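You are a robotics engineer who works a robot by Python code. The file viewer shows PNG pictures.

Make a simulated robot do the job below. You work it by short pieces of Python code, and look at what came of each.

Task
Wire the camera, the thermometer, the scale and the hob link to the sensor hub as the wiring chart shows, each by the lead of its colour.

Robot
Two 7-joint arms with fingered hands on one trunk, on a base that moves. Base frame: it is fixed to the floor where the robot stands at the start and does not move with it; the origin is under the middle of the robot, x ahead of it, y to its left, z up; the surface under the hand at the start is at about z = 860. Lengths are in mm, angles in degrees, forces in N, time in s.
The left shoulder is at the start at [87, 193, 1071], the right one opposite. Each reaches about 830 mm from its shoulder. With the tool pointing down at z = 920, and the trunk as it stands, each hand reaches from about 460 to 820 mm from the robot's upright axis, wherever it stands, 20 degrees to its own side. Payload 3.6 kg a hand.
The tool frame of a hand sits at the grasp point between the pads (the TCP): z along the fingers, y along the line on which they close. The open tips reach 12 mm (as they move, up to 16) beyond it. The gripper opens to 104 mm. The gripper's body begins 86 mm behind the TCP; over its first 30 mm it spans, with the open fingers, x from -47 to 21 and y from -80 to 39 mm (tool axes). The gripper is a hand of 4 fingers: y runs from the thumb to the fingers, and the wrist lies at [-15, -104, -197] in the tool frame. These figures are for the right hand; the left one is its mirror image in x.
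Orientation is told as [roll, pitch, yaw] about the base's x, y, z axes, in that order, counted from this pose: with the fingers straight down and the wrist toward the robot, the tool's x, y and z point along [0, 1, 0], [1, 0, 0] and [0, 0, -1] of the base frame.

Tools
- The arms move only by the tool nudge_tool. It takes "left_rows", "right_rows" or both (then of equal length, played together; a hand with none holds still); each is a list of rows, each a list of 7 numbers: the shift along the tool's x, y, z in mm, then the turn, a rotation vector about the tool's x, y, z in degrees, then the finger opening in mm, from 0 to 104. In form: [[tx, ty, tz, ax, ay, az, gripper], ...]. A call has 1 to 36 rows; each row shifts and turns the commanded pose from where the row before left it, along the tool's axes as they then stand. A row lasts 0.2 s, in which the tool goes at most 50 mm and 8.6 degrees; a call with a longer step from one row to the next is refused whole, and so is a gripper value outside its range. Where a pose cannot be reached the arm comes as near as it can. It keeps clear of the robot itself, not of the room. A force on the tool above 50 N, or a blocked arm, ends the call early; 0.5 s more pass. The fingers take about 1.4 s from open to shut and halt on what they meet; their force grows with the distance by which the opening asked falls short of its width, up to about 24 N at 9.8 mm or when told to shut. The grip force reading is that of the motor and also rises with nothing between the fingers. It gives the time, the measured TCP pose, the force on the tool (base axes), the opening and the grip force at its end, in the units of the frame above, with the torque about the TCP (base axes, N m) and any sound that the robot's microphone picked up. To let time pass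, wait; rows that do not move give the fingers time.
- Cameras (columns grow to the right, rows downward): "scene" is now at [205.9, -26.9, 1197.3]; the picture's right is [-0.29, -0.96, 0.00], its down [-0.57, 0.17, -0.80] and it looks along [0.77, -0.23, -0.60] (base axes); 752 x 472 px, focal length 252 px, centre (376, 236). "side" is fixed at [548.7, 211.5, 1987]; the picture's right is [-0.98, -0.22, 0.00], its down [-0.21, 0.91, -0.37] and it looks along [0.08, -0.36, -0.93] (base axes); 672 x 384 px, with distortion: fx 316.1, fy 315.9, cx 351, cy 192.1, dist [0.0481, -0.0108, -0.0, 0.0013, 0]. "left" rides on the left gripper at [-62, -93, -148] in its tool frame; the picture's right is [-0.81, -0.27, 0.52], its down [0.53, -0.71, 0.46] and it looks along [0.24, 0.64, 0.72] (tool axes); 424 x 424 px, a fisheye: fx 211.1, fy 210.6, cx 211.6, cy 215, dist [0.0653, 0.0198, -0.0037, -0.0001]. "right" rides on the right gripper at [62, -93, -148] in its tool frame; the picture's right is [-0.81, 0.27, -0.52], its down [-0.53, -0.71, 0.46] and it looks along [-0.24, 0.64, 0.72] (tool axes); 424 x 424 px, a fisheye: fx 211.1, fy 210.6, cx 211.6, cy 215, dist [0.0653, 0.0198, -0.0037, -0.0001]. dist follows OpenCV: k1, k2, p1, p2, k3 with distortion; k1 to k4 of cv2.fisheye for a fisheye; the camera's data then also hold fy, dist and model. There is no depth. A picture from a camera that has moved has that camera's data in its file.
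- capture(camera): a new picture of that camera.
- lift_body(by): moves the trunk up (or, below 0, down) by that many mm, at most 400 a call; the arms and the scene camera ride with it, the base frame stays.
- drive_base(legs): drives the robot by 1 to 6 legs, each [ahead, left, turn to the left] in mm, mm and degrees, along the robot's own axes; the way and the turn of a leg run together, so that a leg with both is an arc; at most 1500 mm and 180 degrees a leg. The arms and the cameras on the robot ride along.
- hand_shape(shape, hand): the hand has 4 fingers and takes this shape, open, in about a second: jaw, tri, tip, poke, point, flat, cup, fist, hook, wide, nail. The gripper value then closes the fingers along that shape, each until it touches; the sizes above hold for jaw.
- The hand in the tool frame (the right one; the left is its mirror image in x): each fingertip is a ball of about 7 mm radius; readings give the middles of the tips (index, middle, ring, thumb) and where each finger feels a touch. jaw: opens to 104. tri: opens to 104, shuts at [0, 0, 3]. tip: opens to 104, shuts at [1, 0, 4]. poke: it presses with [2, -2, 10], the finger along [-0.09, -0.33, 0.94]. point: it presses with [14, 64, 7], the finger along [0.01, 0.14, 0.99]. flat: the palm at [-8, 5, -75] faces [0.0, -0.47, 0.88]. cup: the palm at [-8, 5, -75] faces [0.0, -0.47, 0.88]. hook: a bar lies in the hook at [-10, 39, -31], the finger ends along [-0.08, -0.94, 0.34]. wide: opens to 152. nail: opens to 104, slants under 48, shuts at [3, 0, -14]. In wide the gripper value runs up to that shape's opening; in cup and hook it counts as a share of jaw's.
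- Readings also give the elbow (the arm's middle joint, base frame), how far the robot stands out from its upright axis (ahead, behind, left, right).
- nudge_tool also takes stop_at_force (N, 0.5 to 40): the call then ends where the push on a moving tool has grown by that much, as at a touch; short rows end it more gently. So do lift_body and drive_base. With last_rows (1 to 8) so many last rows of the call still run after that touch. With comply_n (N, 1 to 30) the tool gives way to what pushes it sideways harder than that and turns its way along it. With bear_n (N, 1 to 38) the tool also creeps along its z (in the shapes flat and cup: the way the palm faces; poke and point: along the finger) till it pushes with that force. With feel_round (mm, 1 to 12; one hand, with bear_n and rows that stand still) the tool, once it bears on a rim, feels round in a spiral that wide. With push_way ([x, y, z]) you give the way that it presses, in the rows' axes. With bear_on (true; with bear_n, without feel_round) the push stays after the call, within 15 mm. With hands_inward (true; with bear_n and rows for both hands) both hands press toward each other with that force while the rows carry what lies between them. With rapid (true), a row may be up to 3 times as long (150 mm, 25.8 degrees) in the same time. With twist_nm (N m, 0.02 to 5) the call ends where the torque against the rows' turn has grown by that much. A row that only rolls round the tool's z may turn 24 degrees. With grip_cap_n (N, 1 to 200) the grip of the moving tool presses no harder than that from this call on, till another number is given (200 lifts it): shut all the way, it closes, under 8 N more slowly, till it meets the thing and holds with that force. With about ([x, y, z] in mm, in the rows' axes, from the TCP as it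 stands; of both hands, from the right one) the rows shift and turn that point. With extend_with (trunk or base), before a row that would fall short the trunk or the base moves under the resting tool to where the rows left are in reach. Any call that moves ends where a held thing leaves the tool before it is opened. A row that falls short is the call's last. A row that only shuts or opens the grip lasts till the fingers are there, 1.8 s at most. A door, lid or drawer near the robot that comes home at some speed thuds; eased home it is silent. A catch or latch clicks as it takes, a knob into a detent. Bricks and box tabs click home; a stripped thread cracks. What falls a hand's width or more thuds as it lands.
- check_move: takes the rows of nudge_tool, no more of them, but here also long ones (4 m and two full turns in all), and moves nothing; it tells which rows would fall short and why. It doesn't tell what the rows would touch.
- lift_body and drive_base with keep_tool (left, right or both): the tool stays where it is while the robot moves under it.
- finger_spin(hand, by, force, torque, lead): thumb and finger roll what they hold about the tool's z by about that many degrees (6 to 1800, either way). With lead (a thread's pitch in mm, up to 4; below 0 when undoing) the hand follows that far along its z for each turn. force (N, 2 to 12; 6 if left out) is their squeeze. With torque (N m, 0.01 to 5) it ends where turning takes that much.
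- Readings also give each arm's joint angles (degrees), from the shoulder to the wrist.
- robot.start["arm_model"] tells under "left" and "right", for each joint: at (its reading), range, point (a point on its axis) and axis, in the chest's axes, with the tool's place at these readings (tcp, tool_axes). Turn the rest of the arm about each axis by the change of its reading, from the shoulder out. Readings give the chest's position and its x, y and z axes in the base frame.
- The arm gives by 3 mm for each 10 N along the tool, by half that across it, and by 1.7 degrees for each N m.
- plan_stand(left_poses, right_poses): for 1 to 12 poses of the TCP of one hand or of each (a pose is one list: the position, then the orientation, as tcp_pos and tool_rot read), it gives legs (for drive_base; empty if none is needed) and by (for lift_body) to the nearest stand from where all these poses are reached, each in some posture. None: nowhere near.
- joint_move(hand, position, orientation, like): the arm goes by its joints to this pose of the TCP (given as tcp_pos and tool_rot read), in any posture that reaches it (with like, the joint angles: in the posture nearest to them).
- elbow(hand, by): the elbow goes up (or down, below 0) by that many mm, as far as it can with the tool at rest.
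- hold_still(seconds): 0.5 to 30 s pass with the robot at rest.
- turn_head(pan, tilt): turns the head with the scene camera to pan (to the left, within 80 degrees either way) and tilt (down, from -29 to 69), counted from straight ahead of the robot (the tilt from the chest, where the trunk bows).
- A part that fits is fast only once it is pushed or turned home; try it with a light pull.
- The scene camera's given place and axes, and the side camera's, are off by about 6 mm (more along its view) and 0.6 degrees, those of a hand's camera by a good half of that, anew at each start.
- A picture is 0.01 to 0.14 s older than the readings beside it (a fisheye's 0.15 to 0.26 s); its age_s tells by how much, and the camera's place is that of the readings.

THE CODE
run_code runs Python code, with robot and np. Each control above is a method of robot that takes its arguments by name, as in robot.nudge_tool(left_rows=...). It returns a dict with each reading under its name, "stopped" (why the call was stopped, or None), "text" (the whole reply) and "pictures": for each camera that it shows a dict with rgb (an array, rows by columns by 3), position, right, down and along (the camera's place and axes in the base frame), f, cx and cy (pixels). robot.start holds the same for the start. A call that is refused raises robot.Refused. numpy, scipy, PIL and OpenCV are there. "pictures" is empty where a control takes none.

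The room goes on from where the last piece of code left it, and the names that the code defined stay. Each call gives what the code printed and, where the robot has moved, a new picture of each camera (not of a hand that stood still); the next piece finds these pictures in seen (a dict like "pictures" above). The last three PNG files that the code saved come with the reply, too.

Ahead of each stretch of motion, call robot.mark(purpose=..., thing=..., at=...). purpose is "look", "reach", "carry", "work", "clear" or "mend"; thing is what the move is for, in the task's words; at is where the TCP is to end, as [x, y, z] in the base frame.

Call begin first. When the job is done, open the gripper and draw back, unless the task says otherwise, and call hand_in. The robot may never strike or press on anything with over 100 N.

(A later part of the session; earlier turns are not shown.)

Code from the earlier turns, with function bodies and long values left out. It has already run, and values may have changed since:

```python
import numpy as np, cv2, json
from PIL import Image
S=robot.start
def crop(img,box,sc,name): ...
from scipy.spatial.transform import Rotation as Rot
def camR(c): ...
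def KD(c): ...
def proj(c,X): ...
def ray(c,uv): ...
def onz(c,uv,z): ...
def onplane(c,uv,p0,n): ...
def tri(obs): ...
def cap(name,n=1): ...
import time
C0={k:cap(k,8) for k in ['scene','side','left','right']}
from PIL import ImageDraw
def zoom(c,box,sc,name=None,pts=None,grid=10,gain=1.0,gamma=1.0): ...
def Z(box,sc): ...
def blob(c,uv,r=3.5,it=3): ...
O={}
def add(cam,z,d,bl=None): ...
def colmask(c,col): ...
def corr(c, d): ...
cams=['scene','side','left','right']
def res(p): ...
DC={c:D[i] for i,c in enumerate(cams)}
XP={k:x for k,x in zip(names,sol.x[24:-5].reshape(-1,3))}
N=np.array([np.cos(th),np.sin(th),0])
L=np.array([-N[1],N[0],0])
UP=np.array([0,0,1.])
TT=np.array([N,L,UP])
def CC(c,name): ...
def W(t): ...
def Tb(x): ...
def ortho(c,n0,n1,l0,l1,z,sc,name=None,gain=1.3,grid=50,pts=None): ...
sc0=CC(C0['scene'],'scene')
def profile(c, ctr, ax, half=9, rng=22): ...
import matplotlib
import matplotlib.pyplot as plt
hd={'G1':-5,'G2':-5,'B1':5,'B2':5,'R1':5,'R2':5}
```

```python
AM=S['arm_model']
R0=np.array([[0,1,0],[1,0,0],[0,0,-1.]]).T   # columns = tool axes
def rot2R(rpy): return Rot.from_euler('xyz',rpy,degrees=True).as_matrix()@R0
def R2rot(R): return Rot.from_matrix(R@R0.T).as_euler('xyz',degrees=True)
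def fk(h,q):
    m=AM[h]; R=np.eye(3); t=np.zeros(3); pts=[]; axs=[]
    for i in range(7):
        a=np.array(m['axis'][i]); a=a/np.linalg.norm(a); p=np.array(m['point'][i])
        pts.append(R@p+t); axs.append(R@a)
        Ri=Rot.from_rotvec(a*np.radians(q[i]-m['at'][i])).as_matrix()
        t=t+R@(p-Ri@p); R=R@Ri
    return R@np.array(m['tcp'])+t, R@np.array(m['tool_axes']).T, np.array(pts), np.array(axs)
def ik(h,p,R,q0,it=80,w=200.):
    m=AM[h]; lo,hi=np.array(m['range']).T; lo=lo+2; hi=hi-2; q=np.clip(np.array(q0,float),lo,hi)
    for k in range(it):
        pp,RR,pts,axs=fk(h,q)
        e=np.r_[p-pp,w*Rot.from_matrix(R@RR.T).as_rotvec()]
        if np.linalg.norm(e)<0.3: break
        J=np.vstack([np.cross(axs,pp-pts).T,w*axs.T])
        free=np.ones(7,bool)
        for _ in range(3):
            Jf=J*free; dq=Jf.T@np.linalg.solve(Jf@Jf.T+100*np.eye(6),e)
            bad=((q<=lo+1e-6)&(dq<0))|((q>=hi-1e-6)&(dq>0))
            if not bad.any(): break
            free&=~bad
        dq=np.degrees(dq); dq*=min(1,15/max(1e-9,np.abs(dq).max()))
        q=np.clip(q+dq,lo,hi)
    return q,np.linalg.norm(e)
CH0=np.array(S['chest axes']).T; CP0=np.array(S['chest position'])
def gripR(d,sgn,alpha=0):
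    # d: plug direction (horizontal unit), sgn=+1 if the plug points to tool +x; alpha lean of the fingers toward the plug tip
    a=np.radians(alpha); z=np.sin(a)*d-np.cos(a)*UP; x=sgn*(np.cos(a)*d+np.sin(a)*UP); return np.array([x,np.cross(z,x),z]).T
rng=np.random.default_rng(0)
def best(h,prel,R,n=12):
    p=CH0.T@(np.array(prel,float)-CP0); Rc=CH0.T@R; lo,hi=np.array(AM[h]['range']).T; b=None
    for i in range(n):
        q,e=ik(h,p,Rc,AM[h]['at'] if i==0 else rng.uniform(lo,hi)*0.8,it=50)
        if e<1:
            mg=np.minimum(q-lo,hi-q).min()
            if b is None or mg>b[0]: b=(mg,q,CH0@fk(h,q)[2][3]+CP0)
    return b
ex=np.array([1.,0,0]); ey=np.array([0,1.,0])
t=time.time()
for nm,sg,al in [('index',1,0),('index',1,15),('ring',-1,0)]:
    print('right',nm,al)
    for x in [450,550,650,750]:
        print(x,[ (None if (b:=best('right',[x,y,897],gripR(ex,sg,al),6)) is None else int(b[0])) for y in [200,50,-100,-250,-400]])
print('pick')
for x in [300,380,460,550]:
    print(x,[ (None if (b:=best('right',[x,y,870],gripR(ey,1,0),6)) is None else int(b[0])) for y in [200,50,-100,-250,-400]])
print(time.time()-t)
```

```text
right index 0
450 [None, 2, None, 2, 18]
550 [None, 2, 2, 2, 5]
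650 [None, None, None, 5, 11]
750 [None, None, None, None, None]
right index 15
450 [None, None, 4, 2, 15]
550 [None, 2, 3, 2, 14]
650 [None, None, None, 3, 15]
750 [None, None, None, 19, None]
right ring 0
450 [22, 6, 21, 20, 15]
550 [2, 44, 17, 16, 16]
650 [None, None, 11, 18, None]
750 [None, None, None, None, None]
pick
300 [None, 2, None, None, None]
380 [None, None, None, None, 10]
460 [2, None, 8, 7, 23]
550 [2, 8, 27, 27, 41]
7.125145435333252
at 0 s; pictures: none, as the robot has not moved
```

```python
ST=dict(S)
def pose(h): return np.array(ST[h+'_tcp_pos'],float), rot2R(ST[h+'_tool_rot'])
def rows_from(p,R,lst):
    rows=[]
    for (p2,R2,g) in lst:
        rows.append([float(v) for v in np.r_[R.T@(p2-p),np.degrees(Rot.from_matrix(R.T@R2).as_rotvec()),g]]); p,R=p2,R2
    return rows
def PR(p,R): return [float(v) for v in np.r_[p,R2rot(R)]]
gp=W([590,23,871]); gR=gripR(-L,-1,0)
sp=W([835,-64,897]); sR=gripR(N,-1,0)
print(PR(gp,gR),PR(sp,sR))
for al in [0,10,20]:
    print(al,robot.plan_stand(left_poses=[PR(gp,gripR(-L,-1,al)),PR(sp,gripR(N,-1,al))]))
    print(al,robot.plan_stand(left_poses=[PR(W([835,-474,897]),gripR(N,-1,al))]))
p,R=pose('left')
r=robot.check_move(left_rows=rows_from(p,R,[(gp+UP*80,gR,50),(gp,gR,50),(gp+UP*40,gR,50),(sp,sR,50)]))
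print(r)
```

```text
[572.4504342130875, -144.67031613032282, 871.0, 0.0, 0.0, -16.415320850508238] [782.8778294908113, -297.36056243516236, 897.0, 0.0, 0.0, 73.58467914949176]
0 {'stopped': None, 'text': 'legs: [[150.0, -375.0, 0.0], [0.0, 0.0, -30.0]]\nby: 100.0', 'legs': [[150.0, -375.0, 0.0], [0.0, 0.0, -30.0]], 'by': 100.0, 'pictures': {}}
0 {'stopped': None, 'text': 'legs: [[75.0, -450.0, 0.0], [0.0, 0.0, -60.0]]\nby: -100.0', 'legs': [[75.0, -450.0, 0.0], [0.0, 0.0, -60.0]], 'by': -100.0, 'pictures': {}}
10 {'stopped': None, 'text': 'legs: [[150.0, -375.0, 0.0], [0.0, 0.0, -15.0]]\nby: 0.0', 'legs': [[150.0, -375.0, 0.0], [0.0, 0.0, -15.0]], 'by': 0.0, 'pictures': {}}
10 {'stopped': None, 'text': 'legs: [[150.0, -375.0, 0.0], [0.0, 0.0, -60.0]]\nby: 0.0', 'legs': [[150.0, -375.0, 0.0], [0.0, 0.0, -60.0]], 'by': 0.0, 'pictures': {}}
20 {'stopped': None, 'text': 'legs: [[150.0, -375.0, 0.0]]\nby: 0.0', 'legs': [[150.0, -375.0, 0.0]], 'by': 0.0, 'pictures': {}}
20 {'stopped': None, 'text': 'legs: [[150.0, -375.0, 0.0], [0.0, 0.0, -60.0]]\nby: 0.0', 'legs': [[150.0, -375.0, 0.0], [0.0, 0.0, -60.0]], 'by': 0.0, 'pictures': {}}
{'stopped': None, 'text': 'left hand would fall short: row 4 (row 4: the arm is stretched; short by 190.0 mm and 65.0 degrees; no clear posture reaches the last pose from here; it does with the base 318.0 mm ahead and -318.0 to the left; with extend_with the robot looks for a place from which the rows are in reach)\nleft fingertips at the last pose, as now bent (base frame): [[806.0, -243.0, 894.0], [790.0, -238.0, 894.0], [774.0, -232.0, 898.0], [768.0, -354.0, 896.0]]', 'left hand would fall short': 'row 4 (row 4: the arm is stretched; short by 190.0 mm and 65.0 degrees; no clear posture reaches the last pose from here; it does with the base 318.0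 mm ahead and -318.0 to the left; with extend_with the robot looks for a place from which the rows are in reach)', 'left fingertips at the last pose, as now bent (base frame)': [[806.0, -243.0, 894.0], [790.0, -238.0, 894.0], [774.0, -232.0, 898.0], [768.0, -354.0, 896.0]], 'pictures': {}}
at 0 s; pictures: scene, side
```

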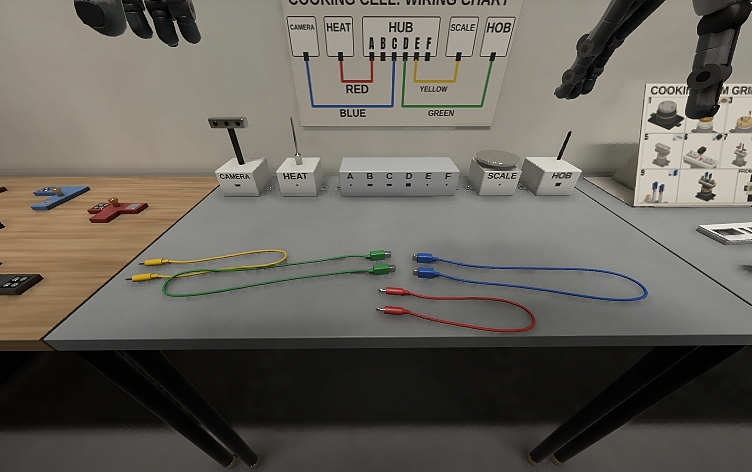

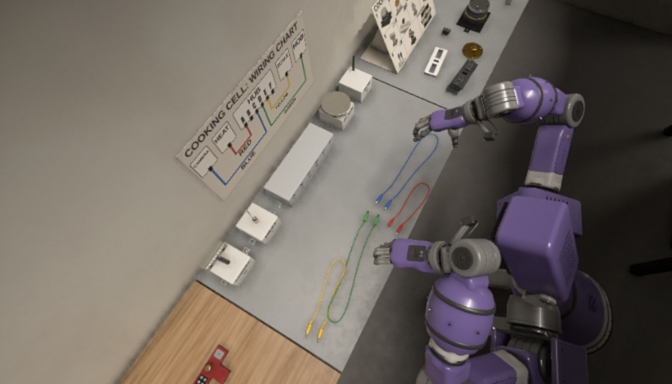

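```python
def rv(a,t): return Rot.from_rotvec(np.multiply.outer(t,a)).as_matrix()
def sp1(a,u,v):
    u=u-np.multiply.outer(u@a,a); v=v-np.multiply.outer(v@a,a)
    return np.arctan2(np.cross(u,v)@a,(u*v).sum(-1))
def dec3(a1,a2,a3,R):
    # R (n,3,3)=R1 R2 R3 ; two solutions
    v=R@a3; c=a1@a2; al=(c*(a2@a3)-v@a1)/(c*c-1); be=(c*(v@a1)-(a2@a3))/(c*c-1); cr=np.cross(a1,a2)
    g2=(1-al**2-be**2-2*al*be*c)/(cr@cr); out=[]
    for s in (1,-1):
        z=al[:,None]*a1+be[:,None]*a2+s*np.sqrt(np.maximum(g2,0))[:,None]*cr
        t2=sp1(a2,np.broadcast_to(a3,z.shape),z); t1=sp1(a1,z,v)
        Rr=np.swapaxes(rv(a1,t1)@rv(a2,t2),1,2)@R; u=np.cross(a3,a2); u/=np.linalg.norm(u)
        t3=sp1(a3,np.broadcast_to(u,z.shape),Rr@u); out.append(np.c_[t1,t2,t3])
    return out
GE={}
for h in AM:
    m=AM[h]; A=np.array(m['axis']); A/=np.linalg.norm(A,axis=1)[:,None]; Pp=np.array(m['point']); Rt=np.array(m['tool_axes']).T
    Sh=Pp[1]; Wc=Pp[5]
    ts=np.radians(np.arange(2,145,0.25)-m['at'][3]); ws=Pp[3]+rv(A[3],ts)@(Wc-Pp[3]); ds=np.linalg.norm(ws-Sh,axis=1)
    GE[h]=dict(A=A,P=Pp,Rt=Rt,S=Sh,wt=Rt.T@(Wc-np.array(m['tcp'])),ts=ts,ws=ws,ds=ds,at=np.array(m['at']),rg=np.array(m['range']))
    print(h,GE[h]['wt'],ds.max(),ds.min(),np.degrees(ts[ds.argmax()])+m['at'][3])
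SW=np.radians(np.arange(-180,180,4.))
def ikall(h,p,R):
    g=GE[h]; A=g['A']; w=p+R@g['wt']-g['S']; d=np.linalg.norm(w); i0=g['ds'].argmax()
    if d>g['ds'].max() or d<g['ds'].min(): return None
    i=i0+np.abs(g['ds'][i0:]-d).argmin(); t4=g['ts'][i]; w0=g['ws'][i]-g['S']
    Ra=Rot.align_vectors([w],[w0])[0].as_matrix(); R123=rv(w/d,SW)@Ra
    R4=Rot.from_rotvec(A[3]*t4).as_matrix(); R567=np.swapaxes(R123@R4,1,2)@(R@g['Rt'].T)
    el=g['S']+R123@(g['P'][3]-g['S']); Q=[];E=[]
    for a in dec3(A[0],A[1],A[2],R123):
        for b in dec3(A[4],A[5],A[6],R567):
            q=np.degrees(np.c_[a,np.full(len(a),t4),b])+g['at']; mid=g['rg'].mean(1); q=(q-mid+180)%360-180+mid
            Q.append(q);E.append(el)
    Q=np.vstack(Q);E=np.vstack(E); mg=np.minimum(Q-g['rg'][:,0],g['rg'][:,1]-Q).min(1)
    return Q,E,mg
def Rz(a): return Rot.from_euler('z',a,degrees=True).as_matrix()
def margin(h,p,R,base,dz=0,br=-1,full=False):
    # base=(n,l,heading rel. to N); p,R in base frame
    Rb=TT.T@Rz(base[2]); pb=W([base[0],base[1],0])
    pr=Rb.T@(p-pb); Rr=Rb.T@R
    o=ikall(h,CH0.T@(pr-CP0-UP*dz),CH0.T@Rr)
    if o is None: return -99
    Q,E,mg=o; sg=1 if h=='left' else -1
    ok=(Q[:,5]*br>0)&(E[:,1]*sg>200)
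    if not ok.any(): return -98
    i=np.where(ok)[0][mg[ok].argmax()]
    return (mg[i],Q[i],CH0@E[i]+CP0+UP*dz) if full else int(mg[i])
for dz in [0,100]:
  for al in [0,15]:
    print('left index, dz',dz,'alpha',al,' rows: heading; cols: lateral offset of target (left of base), ahead 580')
    for hdg in [15,0,-15,-30,-45]:
        print(hdg,[margin('left',W([835,0,897]),gripR(N,-1,al),(835-580,-o,hdg),dz) for o in range(0,600,75)])
```

```text
left [  15.   -104.42 -197.23] 602.836432287699 238.3606636178004 11.0
right [ -14.96 -104.46 -197.25] 602.8429186247638 238.3387874129941 11.0
left index, dz 0 alpha 0  rows: heading; cols: lateral offset of target (left of base), ahead 580
15 [-99, -98, -98, -98, 22, 23, 25, 30]
0 [-98, 3, 17, 18, 17, 18, 20, 26]
-15 [14, 14, 13, 14, 20, 24, 29, 35]
-30 [9, 11, 17, 22, 26, 30, 40, 51]
-45 [8, 13, 19, 26, 32, 40, 51, 52]
left index, dz 0 alpha 15  rows: heading; cols: lateral offset of target (left of base), ahead 580
15 [-98, -98, -98, 22, 24, 27, 29, 33]
0 [-98, 7, 10, 15, 19, 21, 27, 32]
-15 [2, 1, 5, 12, 20, 29, 35, 39]
-30 [-5, -3, 3, 12, 22, 29, 38, 49]
-45 [-4, -2, 12, 17, 21, 29, 40, 53]
left index, dz 100 alpha 0  rows: heading; cols: lateral offset of target (left of base), ahead 580
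15 [-99, -98, -98, -98, 24, 26, 30, 35]
0 [-98, 3, 20, 20, 22, 23, 27, 32]
-15 [12, 12, 15, 18, 24, 30, 35, 40]
-30 [4, 6, 12, 19, 27, 37, 40, 50]
-45 [4, 7, 18, 27, 34, 42, 50, 47]
left index, dz 100 alpha 15  rows: heading; cols: lateral offset of target (left of base), ahead 580
15 [-98, -98, -98, 19, 24, 31, 35, 40]
0 [-98, 5, 8, 13, 19, 27, 33, 38]
-15 [-1, 0, 3, 9, 17, 26, 36, 46]
-30 [-1, -2, 1, 10, 20, 29, 38, 48]
-45 [3, 1, 11, 19, 23, 31, 42, 43]
at 0 s; pictures: none, as the robot has not moved
```

```python
def planeview(c,o,ux,uy,w,hh,sc,gain=1.3):
    xs=(np.arange(int(w*sc))+0.5)/sc-w/2; ys=(np.arange(int(hh*sc))+0.5)/sc-hh/2
    XX,YY=np.meshgrid(xs,ys); X=o+XX.reshape(-1,1)*ux+YY.reshape(-1,1)*uy
    uv=proj(c,X).astype(np.float32).reshape(XX.shape+(2,))
    return cv2.remap(np.asarray(c['rgb'],np.float32),uv[...,0],uv[...,1],cv2.INTER_CUBIC)*gain,xs,ys
SOCK={'CAM':396.9,'HEAT':236.9,'A':92.0,'B':39.9,'C':-12.2,'D':-64.1,'E':-116.3,'F':-168.1,'SCALE':-313.7,'HOB':-473.8}
def ticks(o,sc,step=5):
    o=o.copy(); H,Wd=o.shape[:2]
    for i in range(-20,21):
        for j in range(-20,21):
            x=int(Wd/2+i*step*sc); y=int(H/2+j*step*sc)
            if 1<=x<Wd-1 and 1<=y<H-1: o[y-1:y+1,x-1:x+1]=(255,0,255)
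    return o
rowsI=[]
for cn in ['scene','left','right']:
    c=CC(C0[cn],cn); r=[]
    for k in ['A','C','D','CAM','HOB']:
        o,xs,ys=planeview(c,W([851.5,SOCK[k],893.9]),-L,-UP,30,24,10)
        g=o.mean(2); bg=np.median(g[:,:20]); w=1-g/bg
        print(cn,k,'area',round(w[np.abs(ys)<9][:,np.abs(xs)<11].sum()/100,1),end='; ')
        r.append(ticks(o,10))
    print(); rowsI.append(np.hstack(r))
Image.fromarray(np.clip(np.vstack(rowsI),0,255).astype(np.uint8)).save('a.png')
rowsI=[]
for cn in cams:
    c=CC(C0[cn],cn); r=[]
    for k in ['G1','G2','B1','B2']:
        ax=L*(-1 if k[0]=='G' else 1); v=XP[k]-c['position']; v-=ax*(v@ax); v/=np.linalg.norm(v); u=np.cross(ax,v)
        if u@N>0:u=-u
        o,xs,ys=planeview(c,XP[k]+ax*6,-L,u,56,34,7); r.append(ticks(o,7))
    rowsI.append(np.hstack(r))
Image.fromarray(np.clip(np.vstack(rowsI),0,255).astype(np.uint8)).save('b.png')
```

```text
scene A area 15.1; scene C area 57.8; scene D area 90.3; scene CAM area 61.3; scene HOB area 103.6; 
left A area 10.8; left C area 43.4; left D area 67.2; left CAM area 44.4; code13:20: RuntimeWarning: invalid value encountered in divide
  g=o.mean(2); bg=np.median(g[:,:20]); w=1-g/bg
left HOB area nan; 
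right A area 15.0; right C area 54.3; right D area 85.5; right CAM area 49.4; right HOB area -295.1;
at 0 s; pictures: a.png, b.png
```

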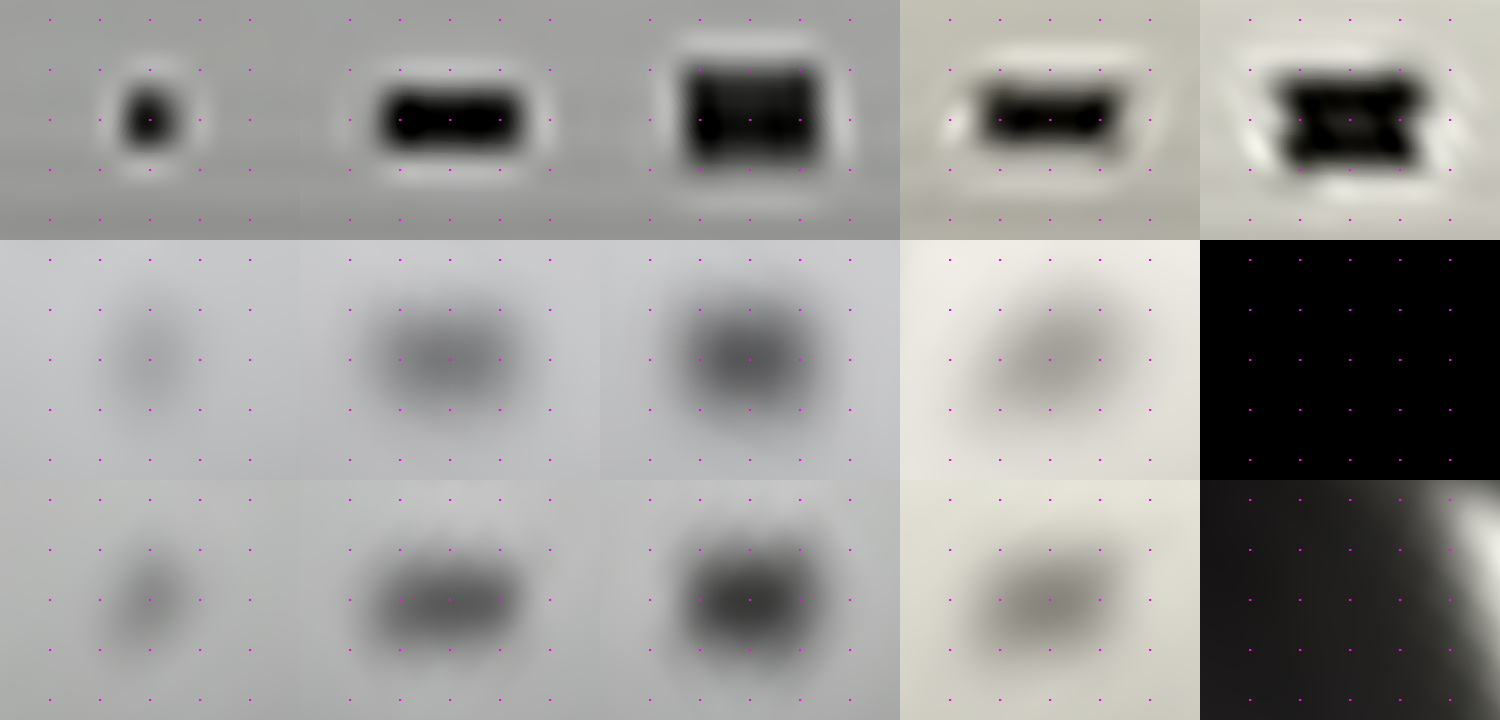

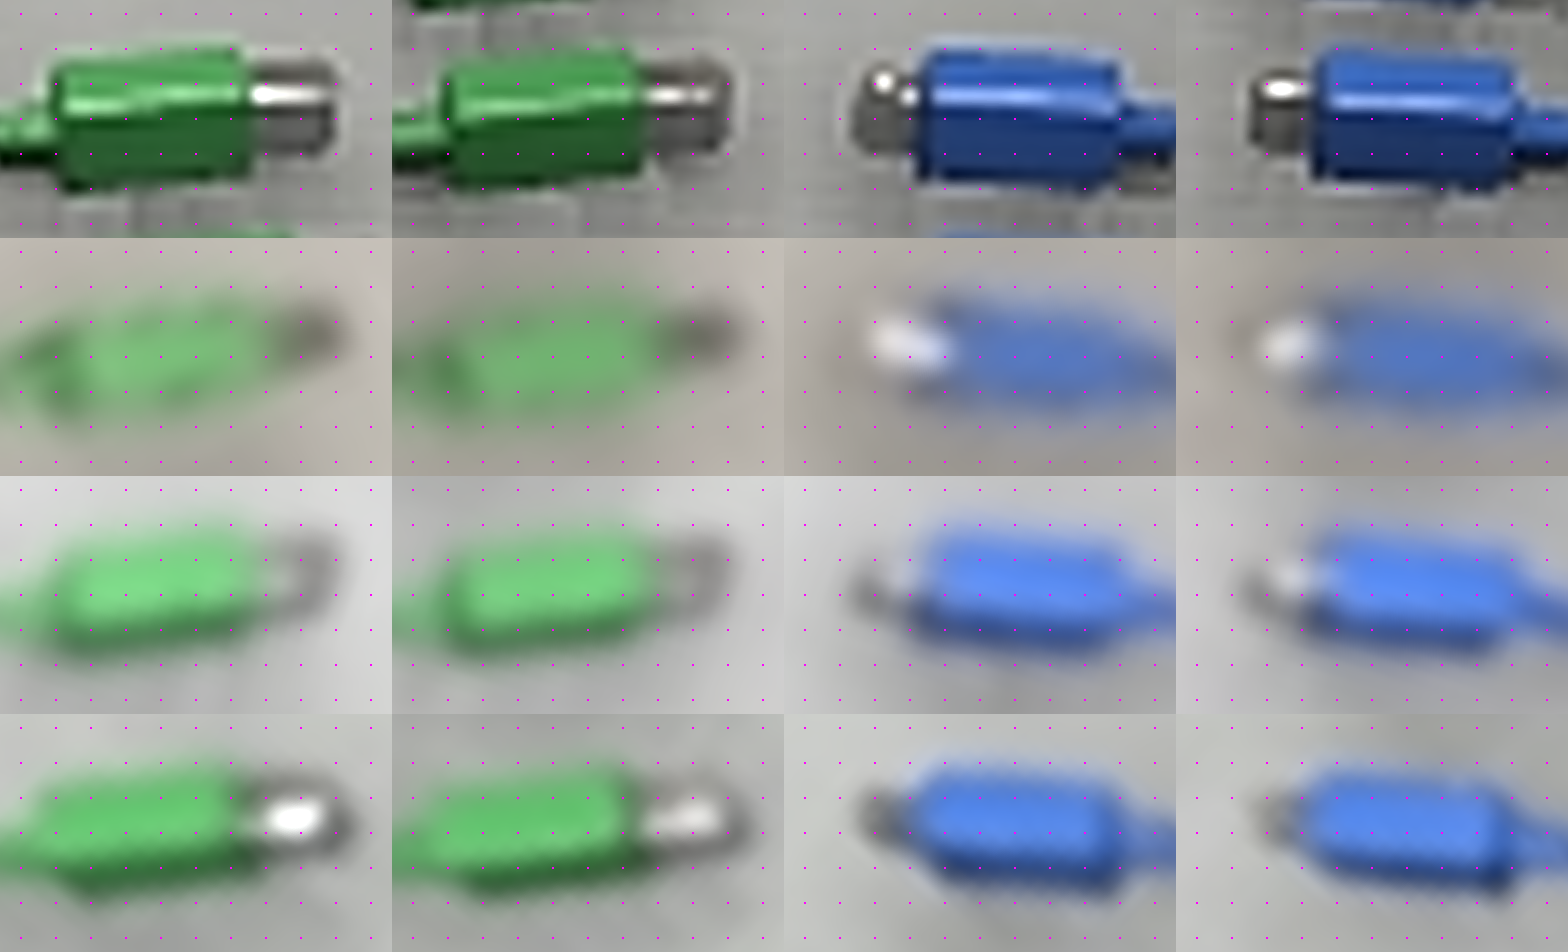

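```python
def hdir(a): return np.cos(np.radians(a))*N+np.sin(np.radians(a))*L   # heading in table frame, 0=N, 90=L
PG=[(W([590,23,871]),gripR(hdir(-85),-1)),(W([551,17,871]),gripR(hdir(-85),-1)),(W([835,-64,897]),gripR(N,-1)),(W([790,-64,897]),gripR(N,-1))]
out=[]
for n in [170,210,250,290]:
  for l in [-250,-320,-390,-460]:
    for hd_ in [15,0,-15,-30]:
        m=[margin('left',p,R,(n,l,hd_),0) for p,R in PG]
        out.append((min(m),n,l,hd_,m))
out.sort(reverse=True)
for o in out[:14]: print(o)
b=out[0][1:4]
for p,R in PG: print(margin('left',p,R,b,0,full=True))
def tobase(b,p,R):
    # pose as it would look from the present base if the robot stood at b
    Rb=TT.T@Rz(b[2]); pb=W([b[0],b[1],0]); x,y,hh=ST['robot x, y, heading']; Rn=Rz(hh)
    return np.array([x,y,0])+Rn@Rb.T@(p-pb), Rn@Rb.T@R
def chk(h,lst,b=None):
    p,R=pose(h)
    l2=[(tobase(b,a,Rr) if b is not None else (a,Rr))+(50,) for a,Rr in lst]
    t=robot.check_move(**{h+'_rows':rows_from(p,R,l2)})['text']
    return t.split('\n'+h+' fingertips')[0]
for o in out[:6]:
    b=o[1:4]; print(b,chk('left',[(PG[0][0]+UP*80,PG[0][1]),PG[0],(PG[0][0]+UP*40,PG[0][1]),PG[3],PG[2],(PG[2][0]+UP*50-N*40,PG[2][1]),(PG[1][0]+UP*60,PG[1][1]),PG[1]],b))
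```

```text
(29, 170, -460, -30, [34, 29, 37, 35])
(27, 210, -460, -30, [30, 27, 35, 33])
(26, 250, -460, -30, [28, 26, 33, 31])
(25, 290, -460, -30, [27, 26, 31, 25])
(23, 170, -460, -15, [29, 23, 26, 25])
(21, 210, -460, 15, [28, 21, 25, 23])
(21, 170, -460, 0, [29, 22, 24, 21])
(20, 210, -460, -15, [24, 20, 25, 26])
(18, 250, -460, -15, [21, 18, 26, 27])
(18, 210, -460, 0, [24, 18, 21, 18])
(16, 290, -460, -15, [19, 16, 27, 27])
(16, 250, -460, 15, [22, 16, 24, 23])
(14, 250, -460, 0, [19, 14, 19, 18])
(14, 170, -390, -30, [18, 14, 29, 27])
(np.float64(34.0), array([-25.92,  30.36,  95.07, 110.  ,  77.25, -80.54,  -9.42]), array([-135.35,  375.57,  945.92]))
(np.float64(29.5), array([-25.05,  24.02,  98.32, 114.5 ,  78.96, -83.46, -11.99]), array([-150.35,  346.17,  934.42]))
(np.float64(37.934196731858435), array([112.99,  14.93,  73.11,  76.5 , -93.78, -74.7 ,  32.29]), array([ 377.02,  300.16, 1021.23]))
(np.float64(35.18028005972906), array([106.68,  12.18,  69.56,  90.  , -86.2 , -79.12,  23.15]), array([375.09, 285.33, 989.76]))
(170, -460, -30) left hand would fall short: row 2, 6, 8 (row 2: joint 1, 2 at its end (1 is at the shoulder); short by 10.0 mm and 0.0 degrees; another posture of the arm reaches the last pose; with extend_with the robot looks for a place from which the rows are in reach)
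(210, -460, -30) left hand would fall short: row 1, 2, 3, 7, 8 (row 1: joint 1, 4, 6 at its end (1 is at the shoulder); short by 399.0 mm and 20.0 degrees; another posture of the arm reaches the last pose; with extend_with the robot looks for a place from which the rows are in reach)
(250, -460, -30) left hand would fall short: row 1, 2, 3, 4, 7, 8 (row 1: joint 1, 4, 6 at its end (1 is at the shoulder); short by 425.0 mm and 21.0 degrees; another posture of the arm reaches the last pose; with extend_with the robot looks for a place from which the rows are in reach)
(290, -460, -30) left hand would fall short: row 1, 2, 3, 4, 5, 6, 7, 8 (row 1: joint 1, 4, 6 at its end (1 is at the shoulder); short by 450.0 mm and 22.0 degrees; another posture of the arm reaches the last pose; with extend_with the robot looks for a place from which the rows are in reach)
(170, -460, -15) every row is in reach
(210, -460, 15) every row is in reach
at 0 s; pictures: scene, side
```

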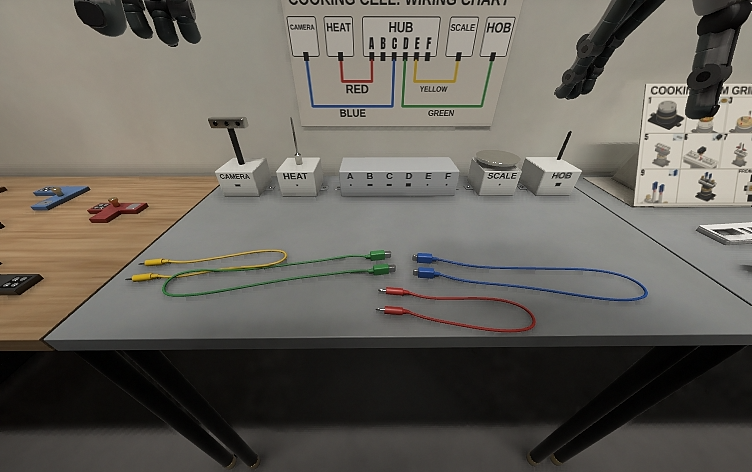

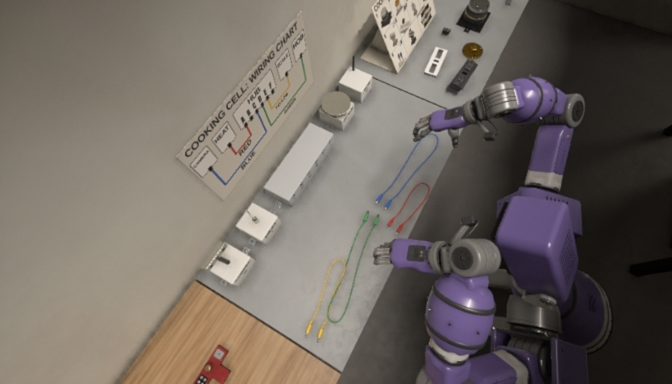

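```python
def upd(r,show=True):
    for k,v in r.items():
        if k not in('pictures','text'): ST[k]=v
    if show: print(r['text'])
    return r
robot.mark(purpose='reach',thing='green lead, first plug',at=[573,-145,871])
r=upd(robot.hand_shape(shape='tri',hand='left'))
c=cap('left',4); zoom(c,(120,130,290,340),5,'a.png',gain=1.6,gamma=0.7)
c=cap('scene',2); zoom(c,(40,0,240,80),7,'b.png',gain=1.6,gamma=0.7)
```

```text
time: 0.9
left_tcp_pos: [456.4, 39.7, 1201.3]
left_tool_rot: [0.0, -0.1, -0.1]
left_wrist_force: [-0.2, -0.6, 0.6]
left_wrist_torque: [0.0, 0.02, -0.03]
left_width: 102.2
left_grip_force: 0.1
left_shape: tri
left_fingertips: [[-7.6, 57.7, 3.3], [9.1, 58.9, 4.3], [24.0, -6.9, -51.7], [-0.1, -58.8, 1.7]]
left_joint angles: [155.1, 23.1, -62.8, 95.9, 86.5, -115.2, 70.7]
left_elbow: [336.6, 292.3, 1236.0]
right_tcp_pos: [412.4, -338.3, 1154.9]
right_tool_rot: [0.0, 0.0, 0.0]
right_wrist_force: [0.0, 1.4, -0.1]
right_wrist_torque: [0.03, -0.03, 0.01]
right_width: 103.8
right_grip_force: 0.1
right_shape: jaw
right_fingertips: [[5.4, 57.6, 3.6], [-11.4, 59.1, 4.8], [-28.1, 58.5, 0.0], [0.6, -59.6, 2.1]]
right_joint angles: [45.1, 112.9, 29.6, 110.3, 109.7, -84.4, 30.2]
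right_elbow: [87.6, -472.7, 1208.3]
trunk travel left (down, up): [-300.0, 236.0]
robot x, y, heading: [-0.9, 0.6, 0.1]
stands out: [534.0, 284.0, 364.0, 550.0]
chest position: [70.2, 0.2, 1081.6]
chest axes: [[0.8266, 0.0, -0.5628], [0.0, 1.0, 0.0], [0.5628, 0.0, 0.8266]]
head pan, tilt: [-17.0, 36.6]
at 1 s; pictures: scene, side, a.png, b.png
```

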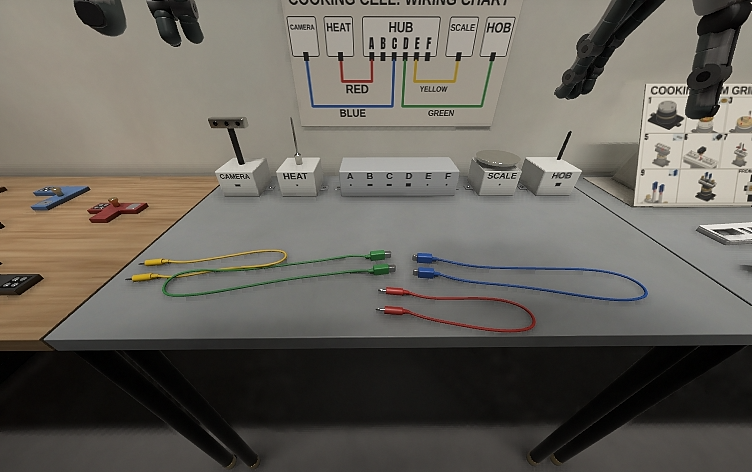

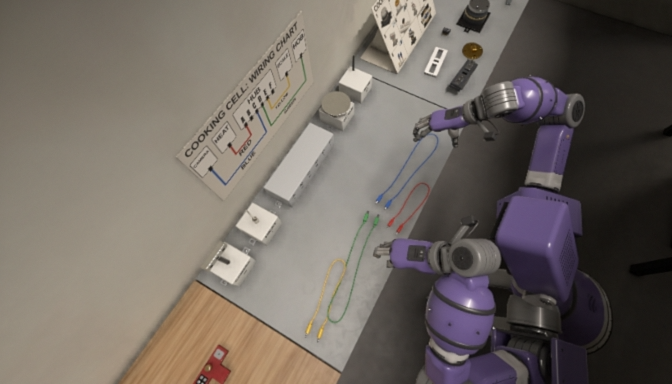

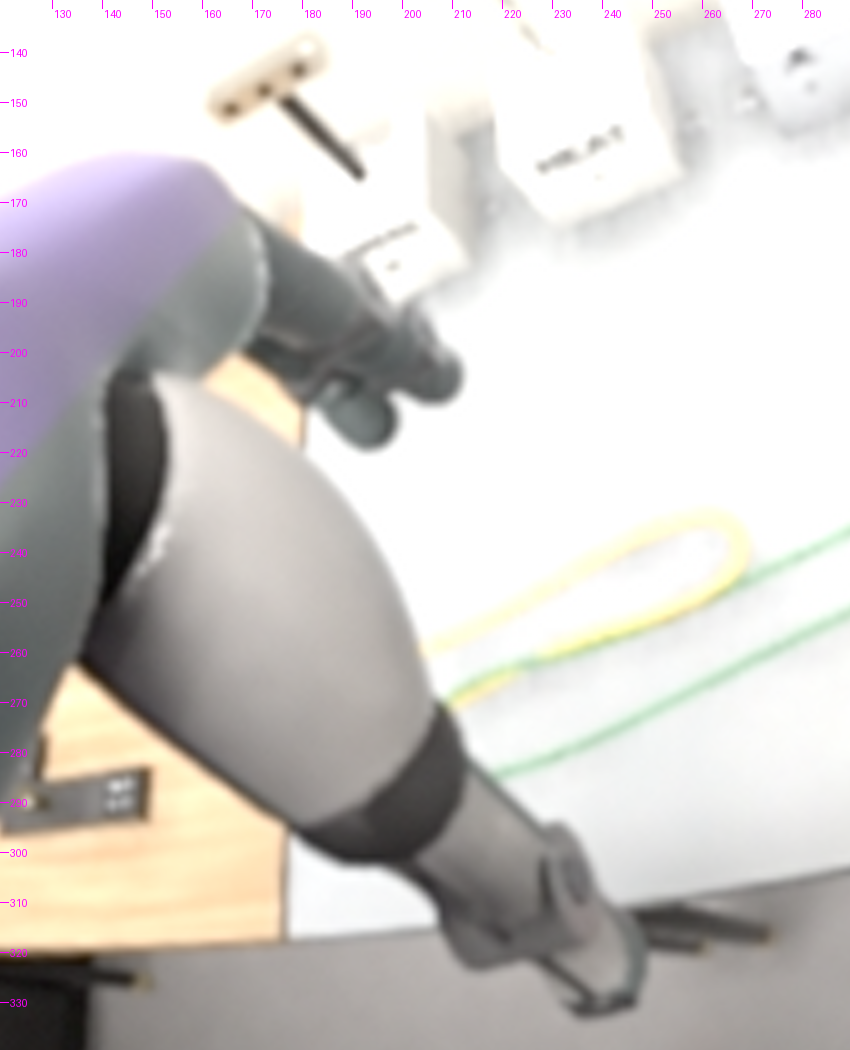

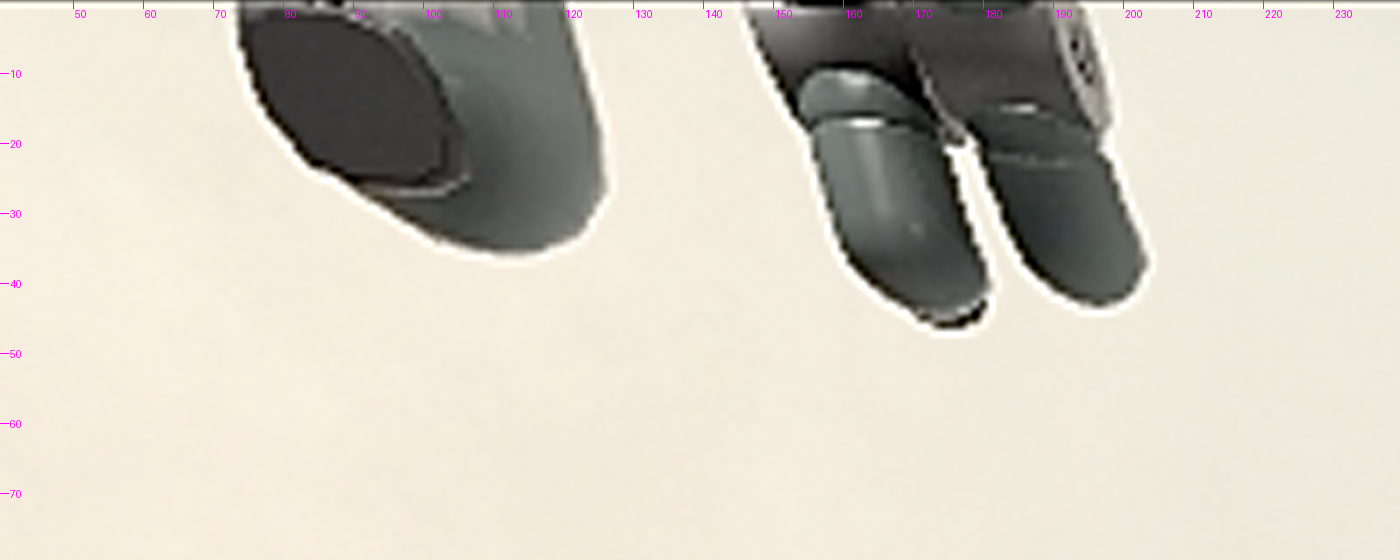

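```python
def tool_of(h,X):
    p,R=pose(h); return R.T@(np.array(X)-p)
cs=CC(cap('scene',2),'scene'); cr=CC(cap('right',4),'right'); cl=CC(cap('left',4),'left')
p,R=pose('left')
z=Z((40,0),7)
for nm,uv,yy in [('idx tip right edge',z(1148,262),58),('idx left edge',z(1000,235),58),('dip disc',z(1080,52),63),('thumb right edge',z(608,185),-57)]:
    print(nm,tool_of('left',onplane(cs,uv,p+R[:,1]*yy,R[:,1])))
tp=[p+R@np.array(t) for t in ST['left_fingertips']]
zoom(cs,(40,0,240,80),7,'a.png',gain=1.6,gamma=0.7,pts=proj(cs,tp))
zoom(cl,(150,160,270,340),6,'b.png',gain=1.6,gamma=0.7,pts=proj(cl,tp))
p,R=pose('right'); tp=[p+R@np.array(t) for t in ST['right_fingertips']]
zoom(cr,(160,160,280,340),6,'c.png',gain=1.6,gamma=0.7,pts=proj(cr,tp))
print(proj(cs,tp))
```

```text
idx tip right edge [-13.74  58.     4.42]
idx left edge [ 0.79 58.    2.11]
dip disc [-12.62  63.   -14.56]
thumb right edge [ -5.46 -57.     3.55]
[[562.61  90.8 ]
 [572.33  91.28]
 [585.77  86.1 ]
 [696.97 107.38]]
at 1 s; pictures: a.png, b.png, c.png
```

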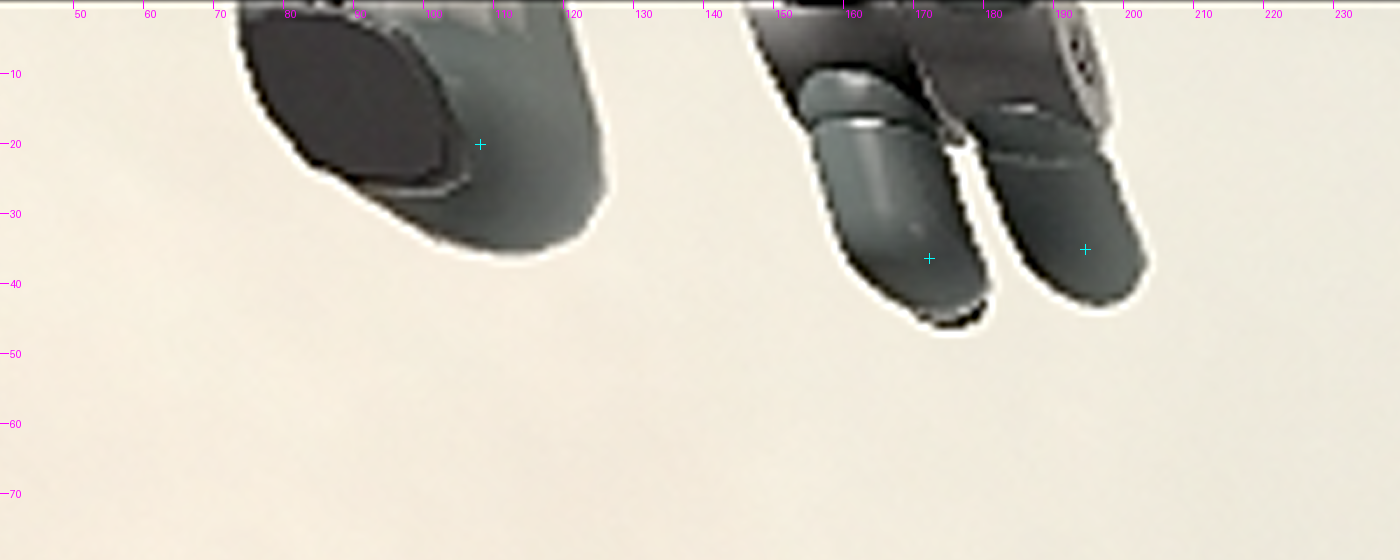

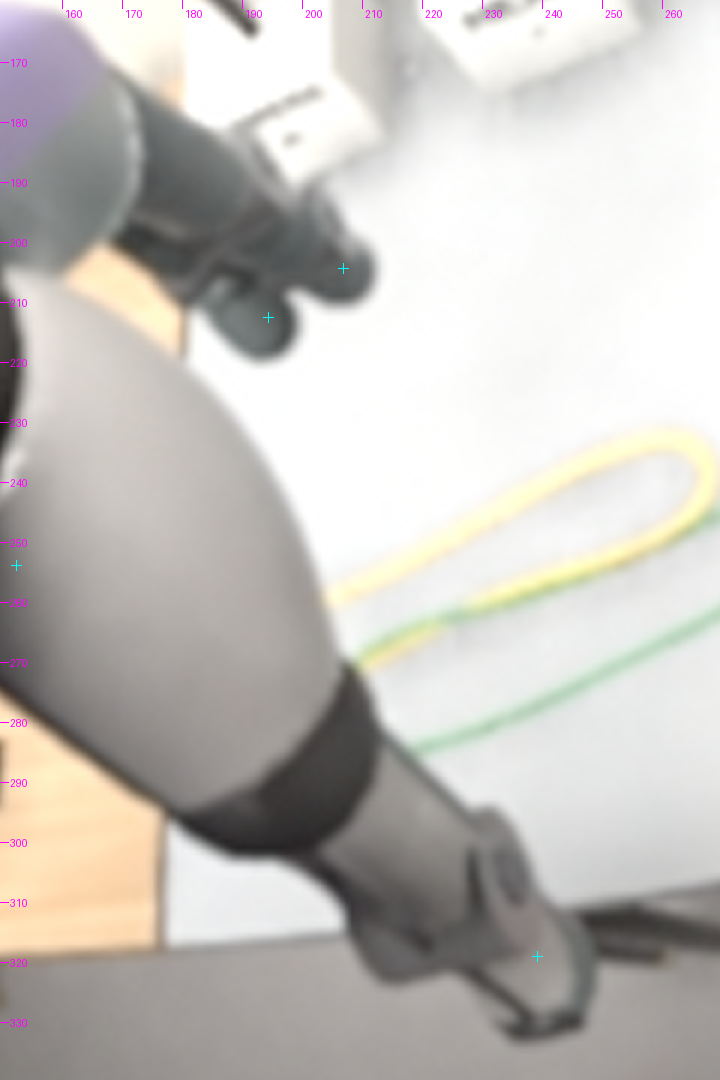

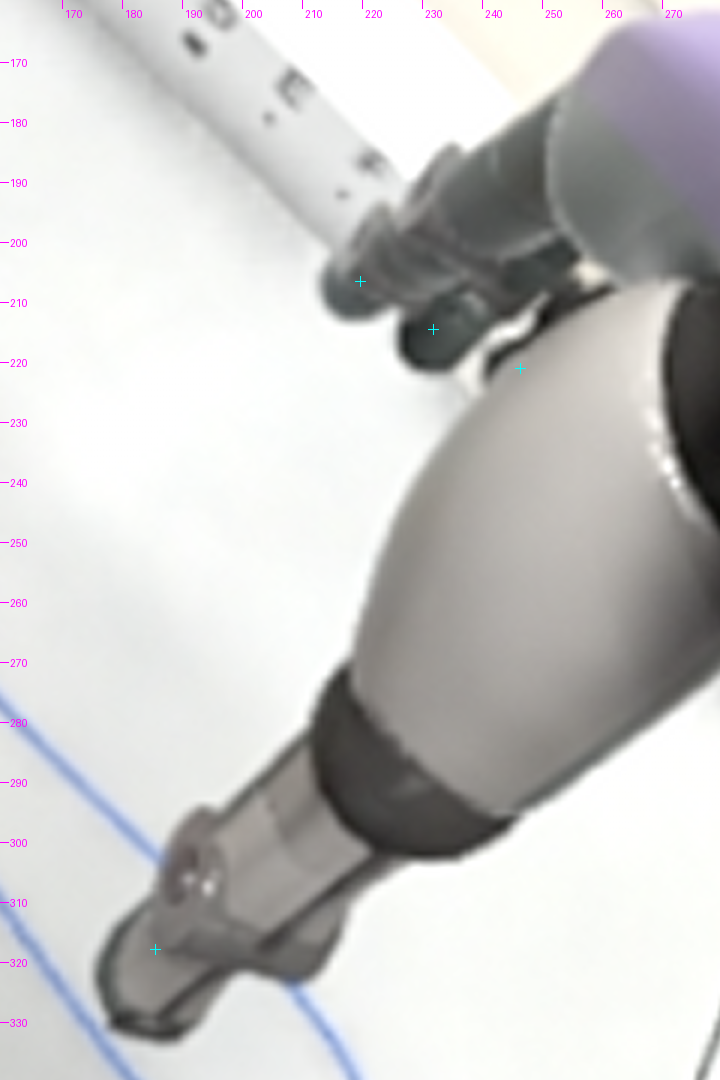

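```python
zoom(cs,(0,330,752,472),2.1,'a.png',gain=2.2,gamma=0.6,grid=20)
zoom(cl,(250,320,424,424),7,'b.png',gain=2.0,gamma=0.6)
sd=CC(cap('side',3),'side')
zoom(sd,(330,0,672,384),3.5,'c.png',gain=1.6,gamma=0.6,grid=20)
for uv in [(228,466),(250,466),(535,461),(556,463)]: print(Tb(onz(cs,uv,0)))
for uv in [(345,400),(392,385)]: print('wheel',onz(cl,uv,50))
print('board', Tb(tri([(cs,(645,84)),(sd,(372,8))])[0]), Tb(tri([(cs,(634,206)),(sd,(397.5,73))])[0]))
```

```text
[458.17 550.13   0.  ]
[457.33 472.17   0.  ]
[ 459.94 -546.32    0.  ]
[ 453.71 -618.68    0.  ]
wheel [ -8.55 116.79  50.  ]
wheel [ -41.92 -124.08   50.  ]
board [ 931.93 -641.94 1122.02] [ 783.27 -645.71  862.93]
at 1 s; pictures: a.png, b.png, c.png
```

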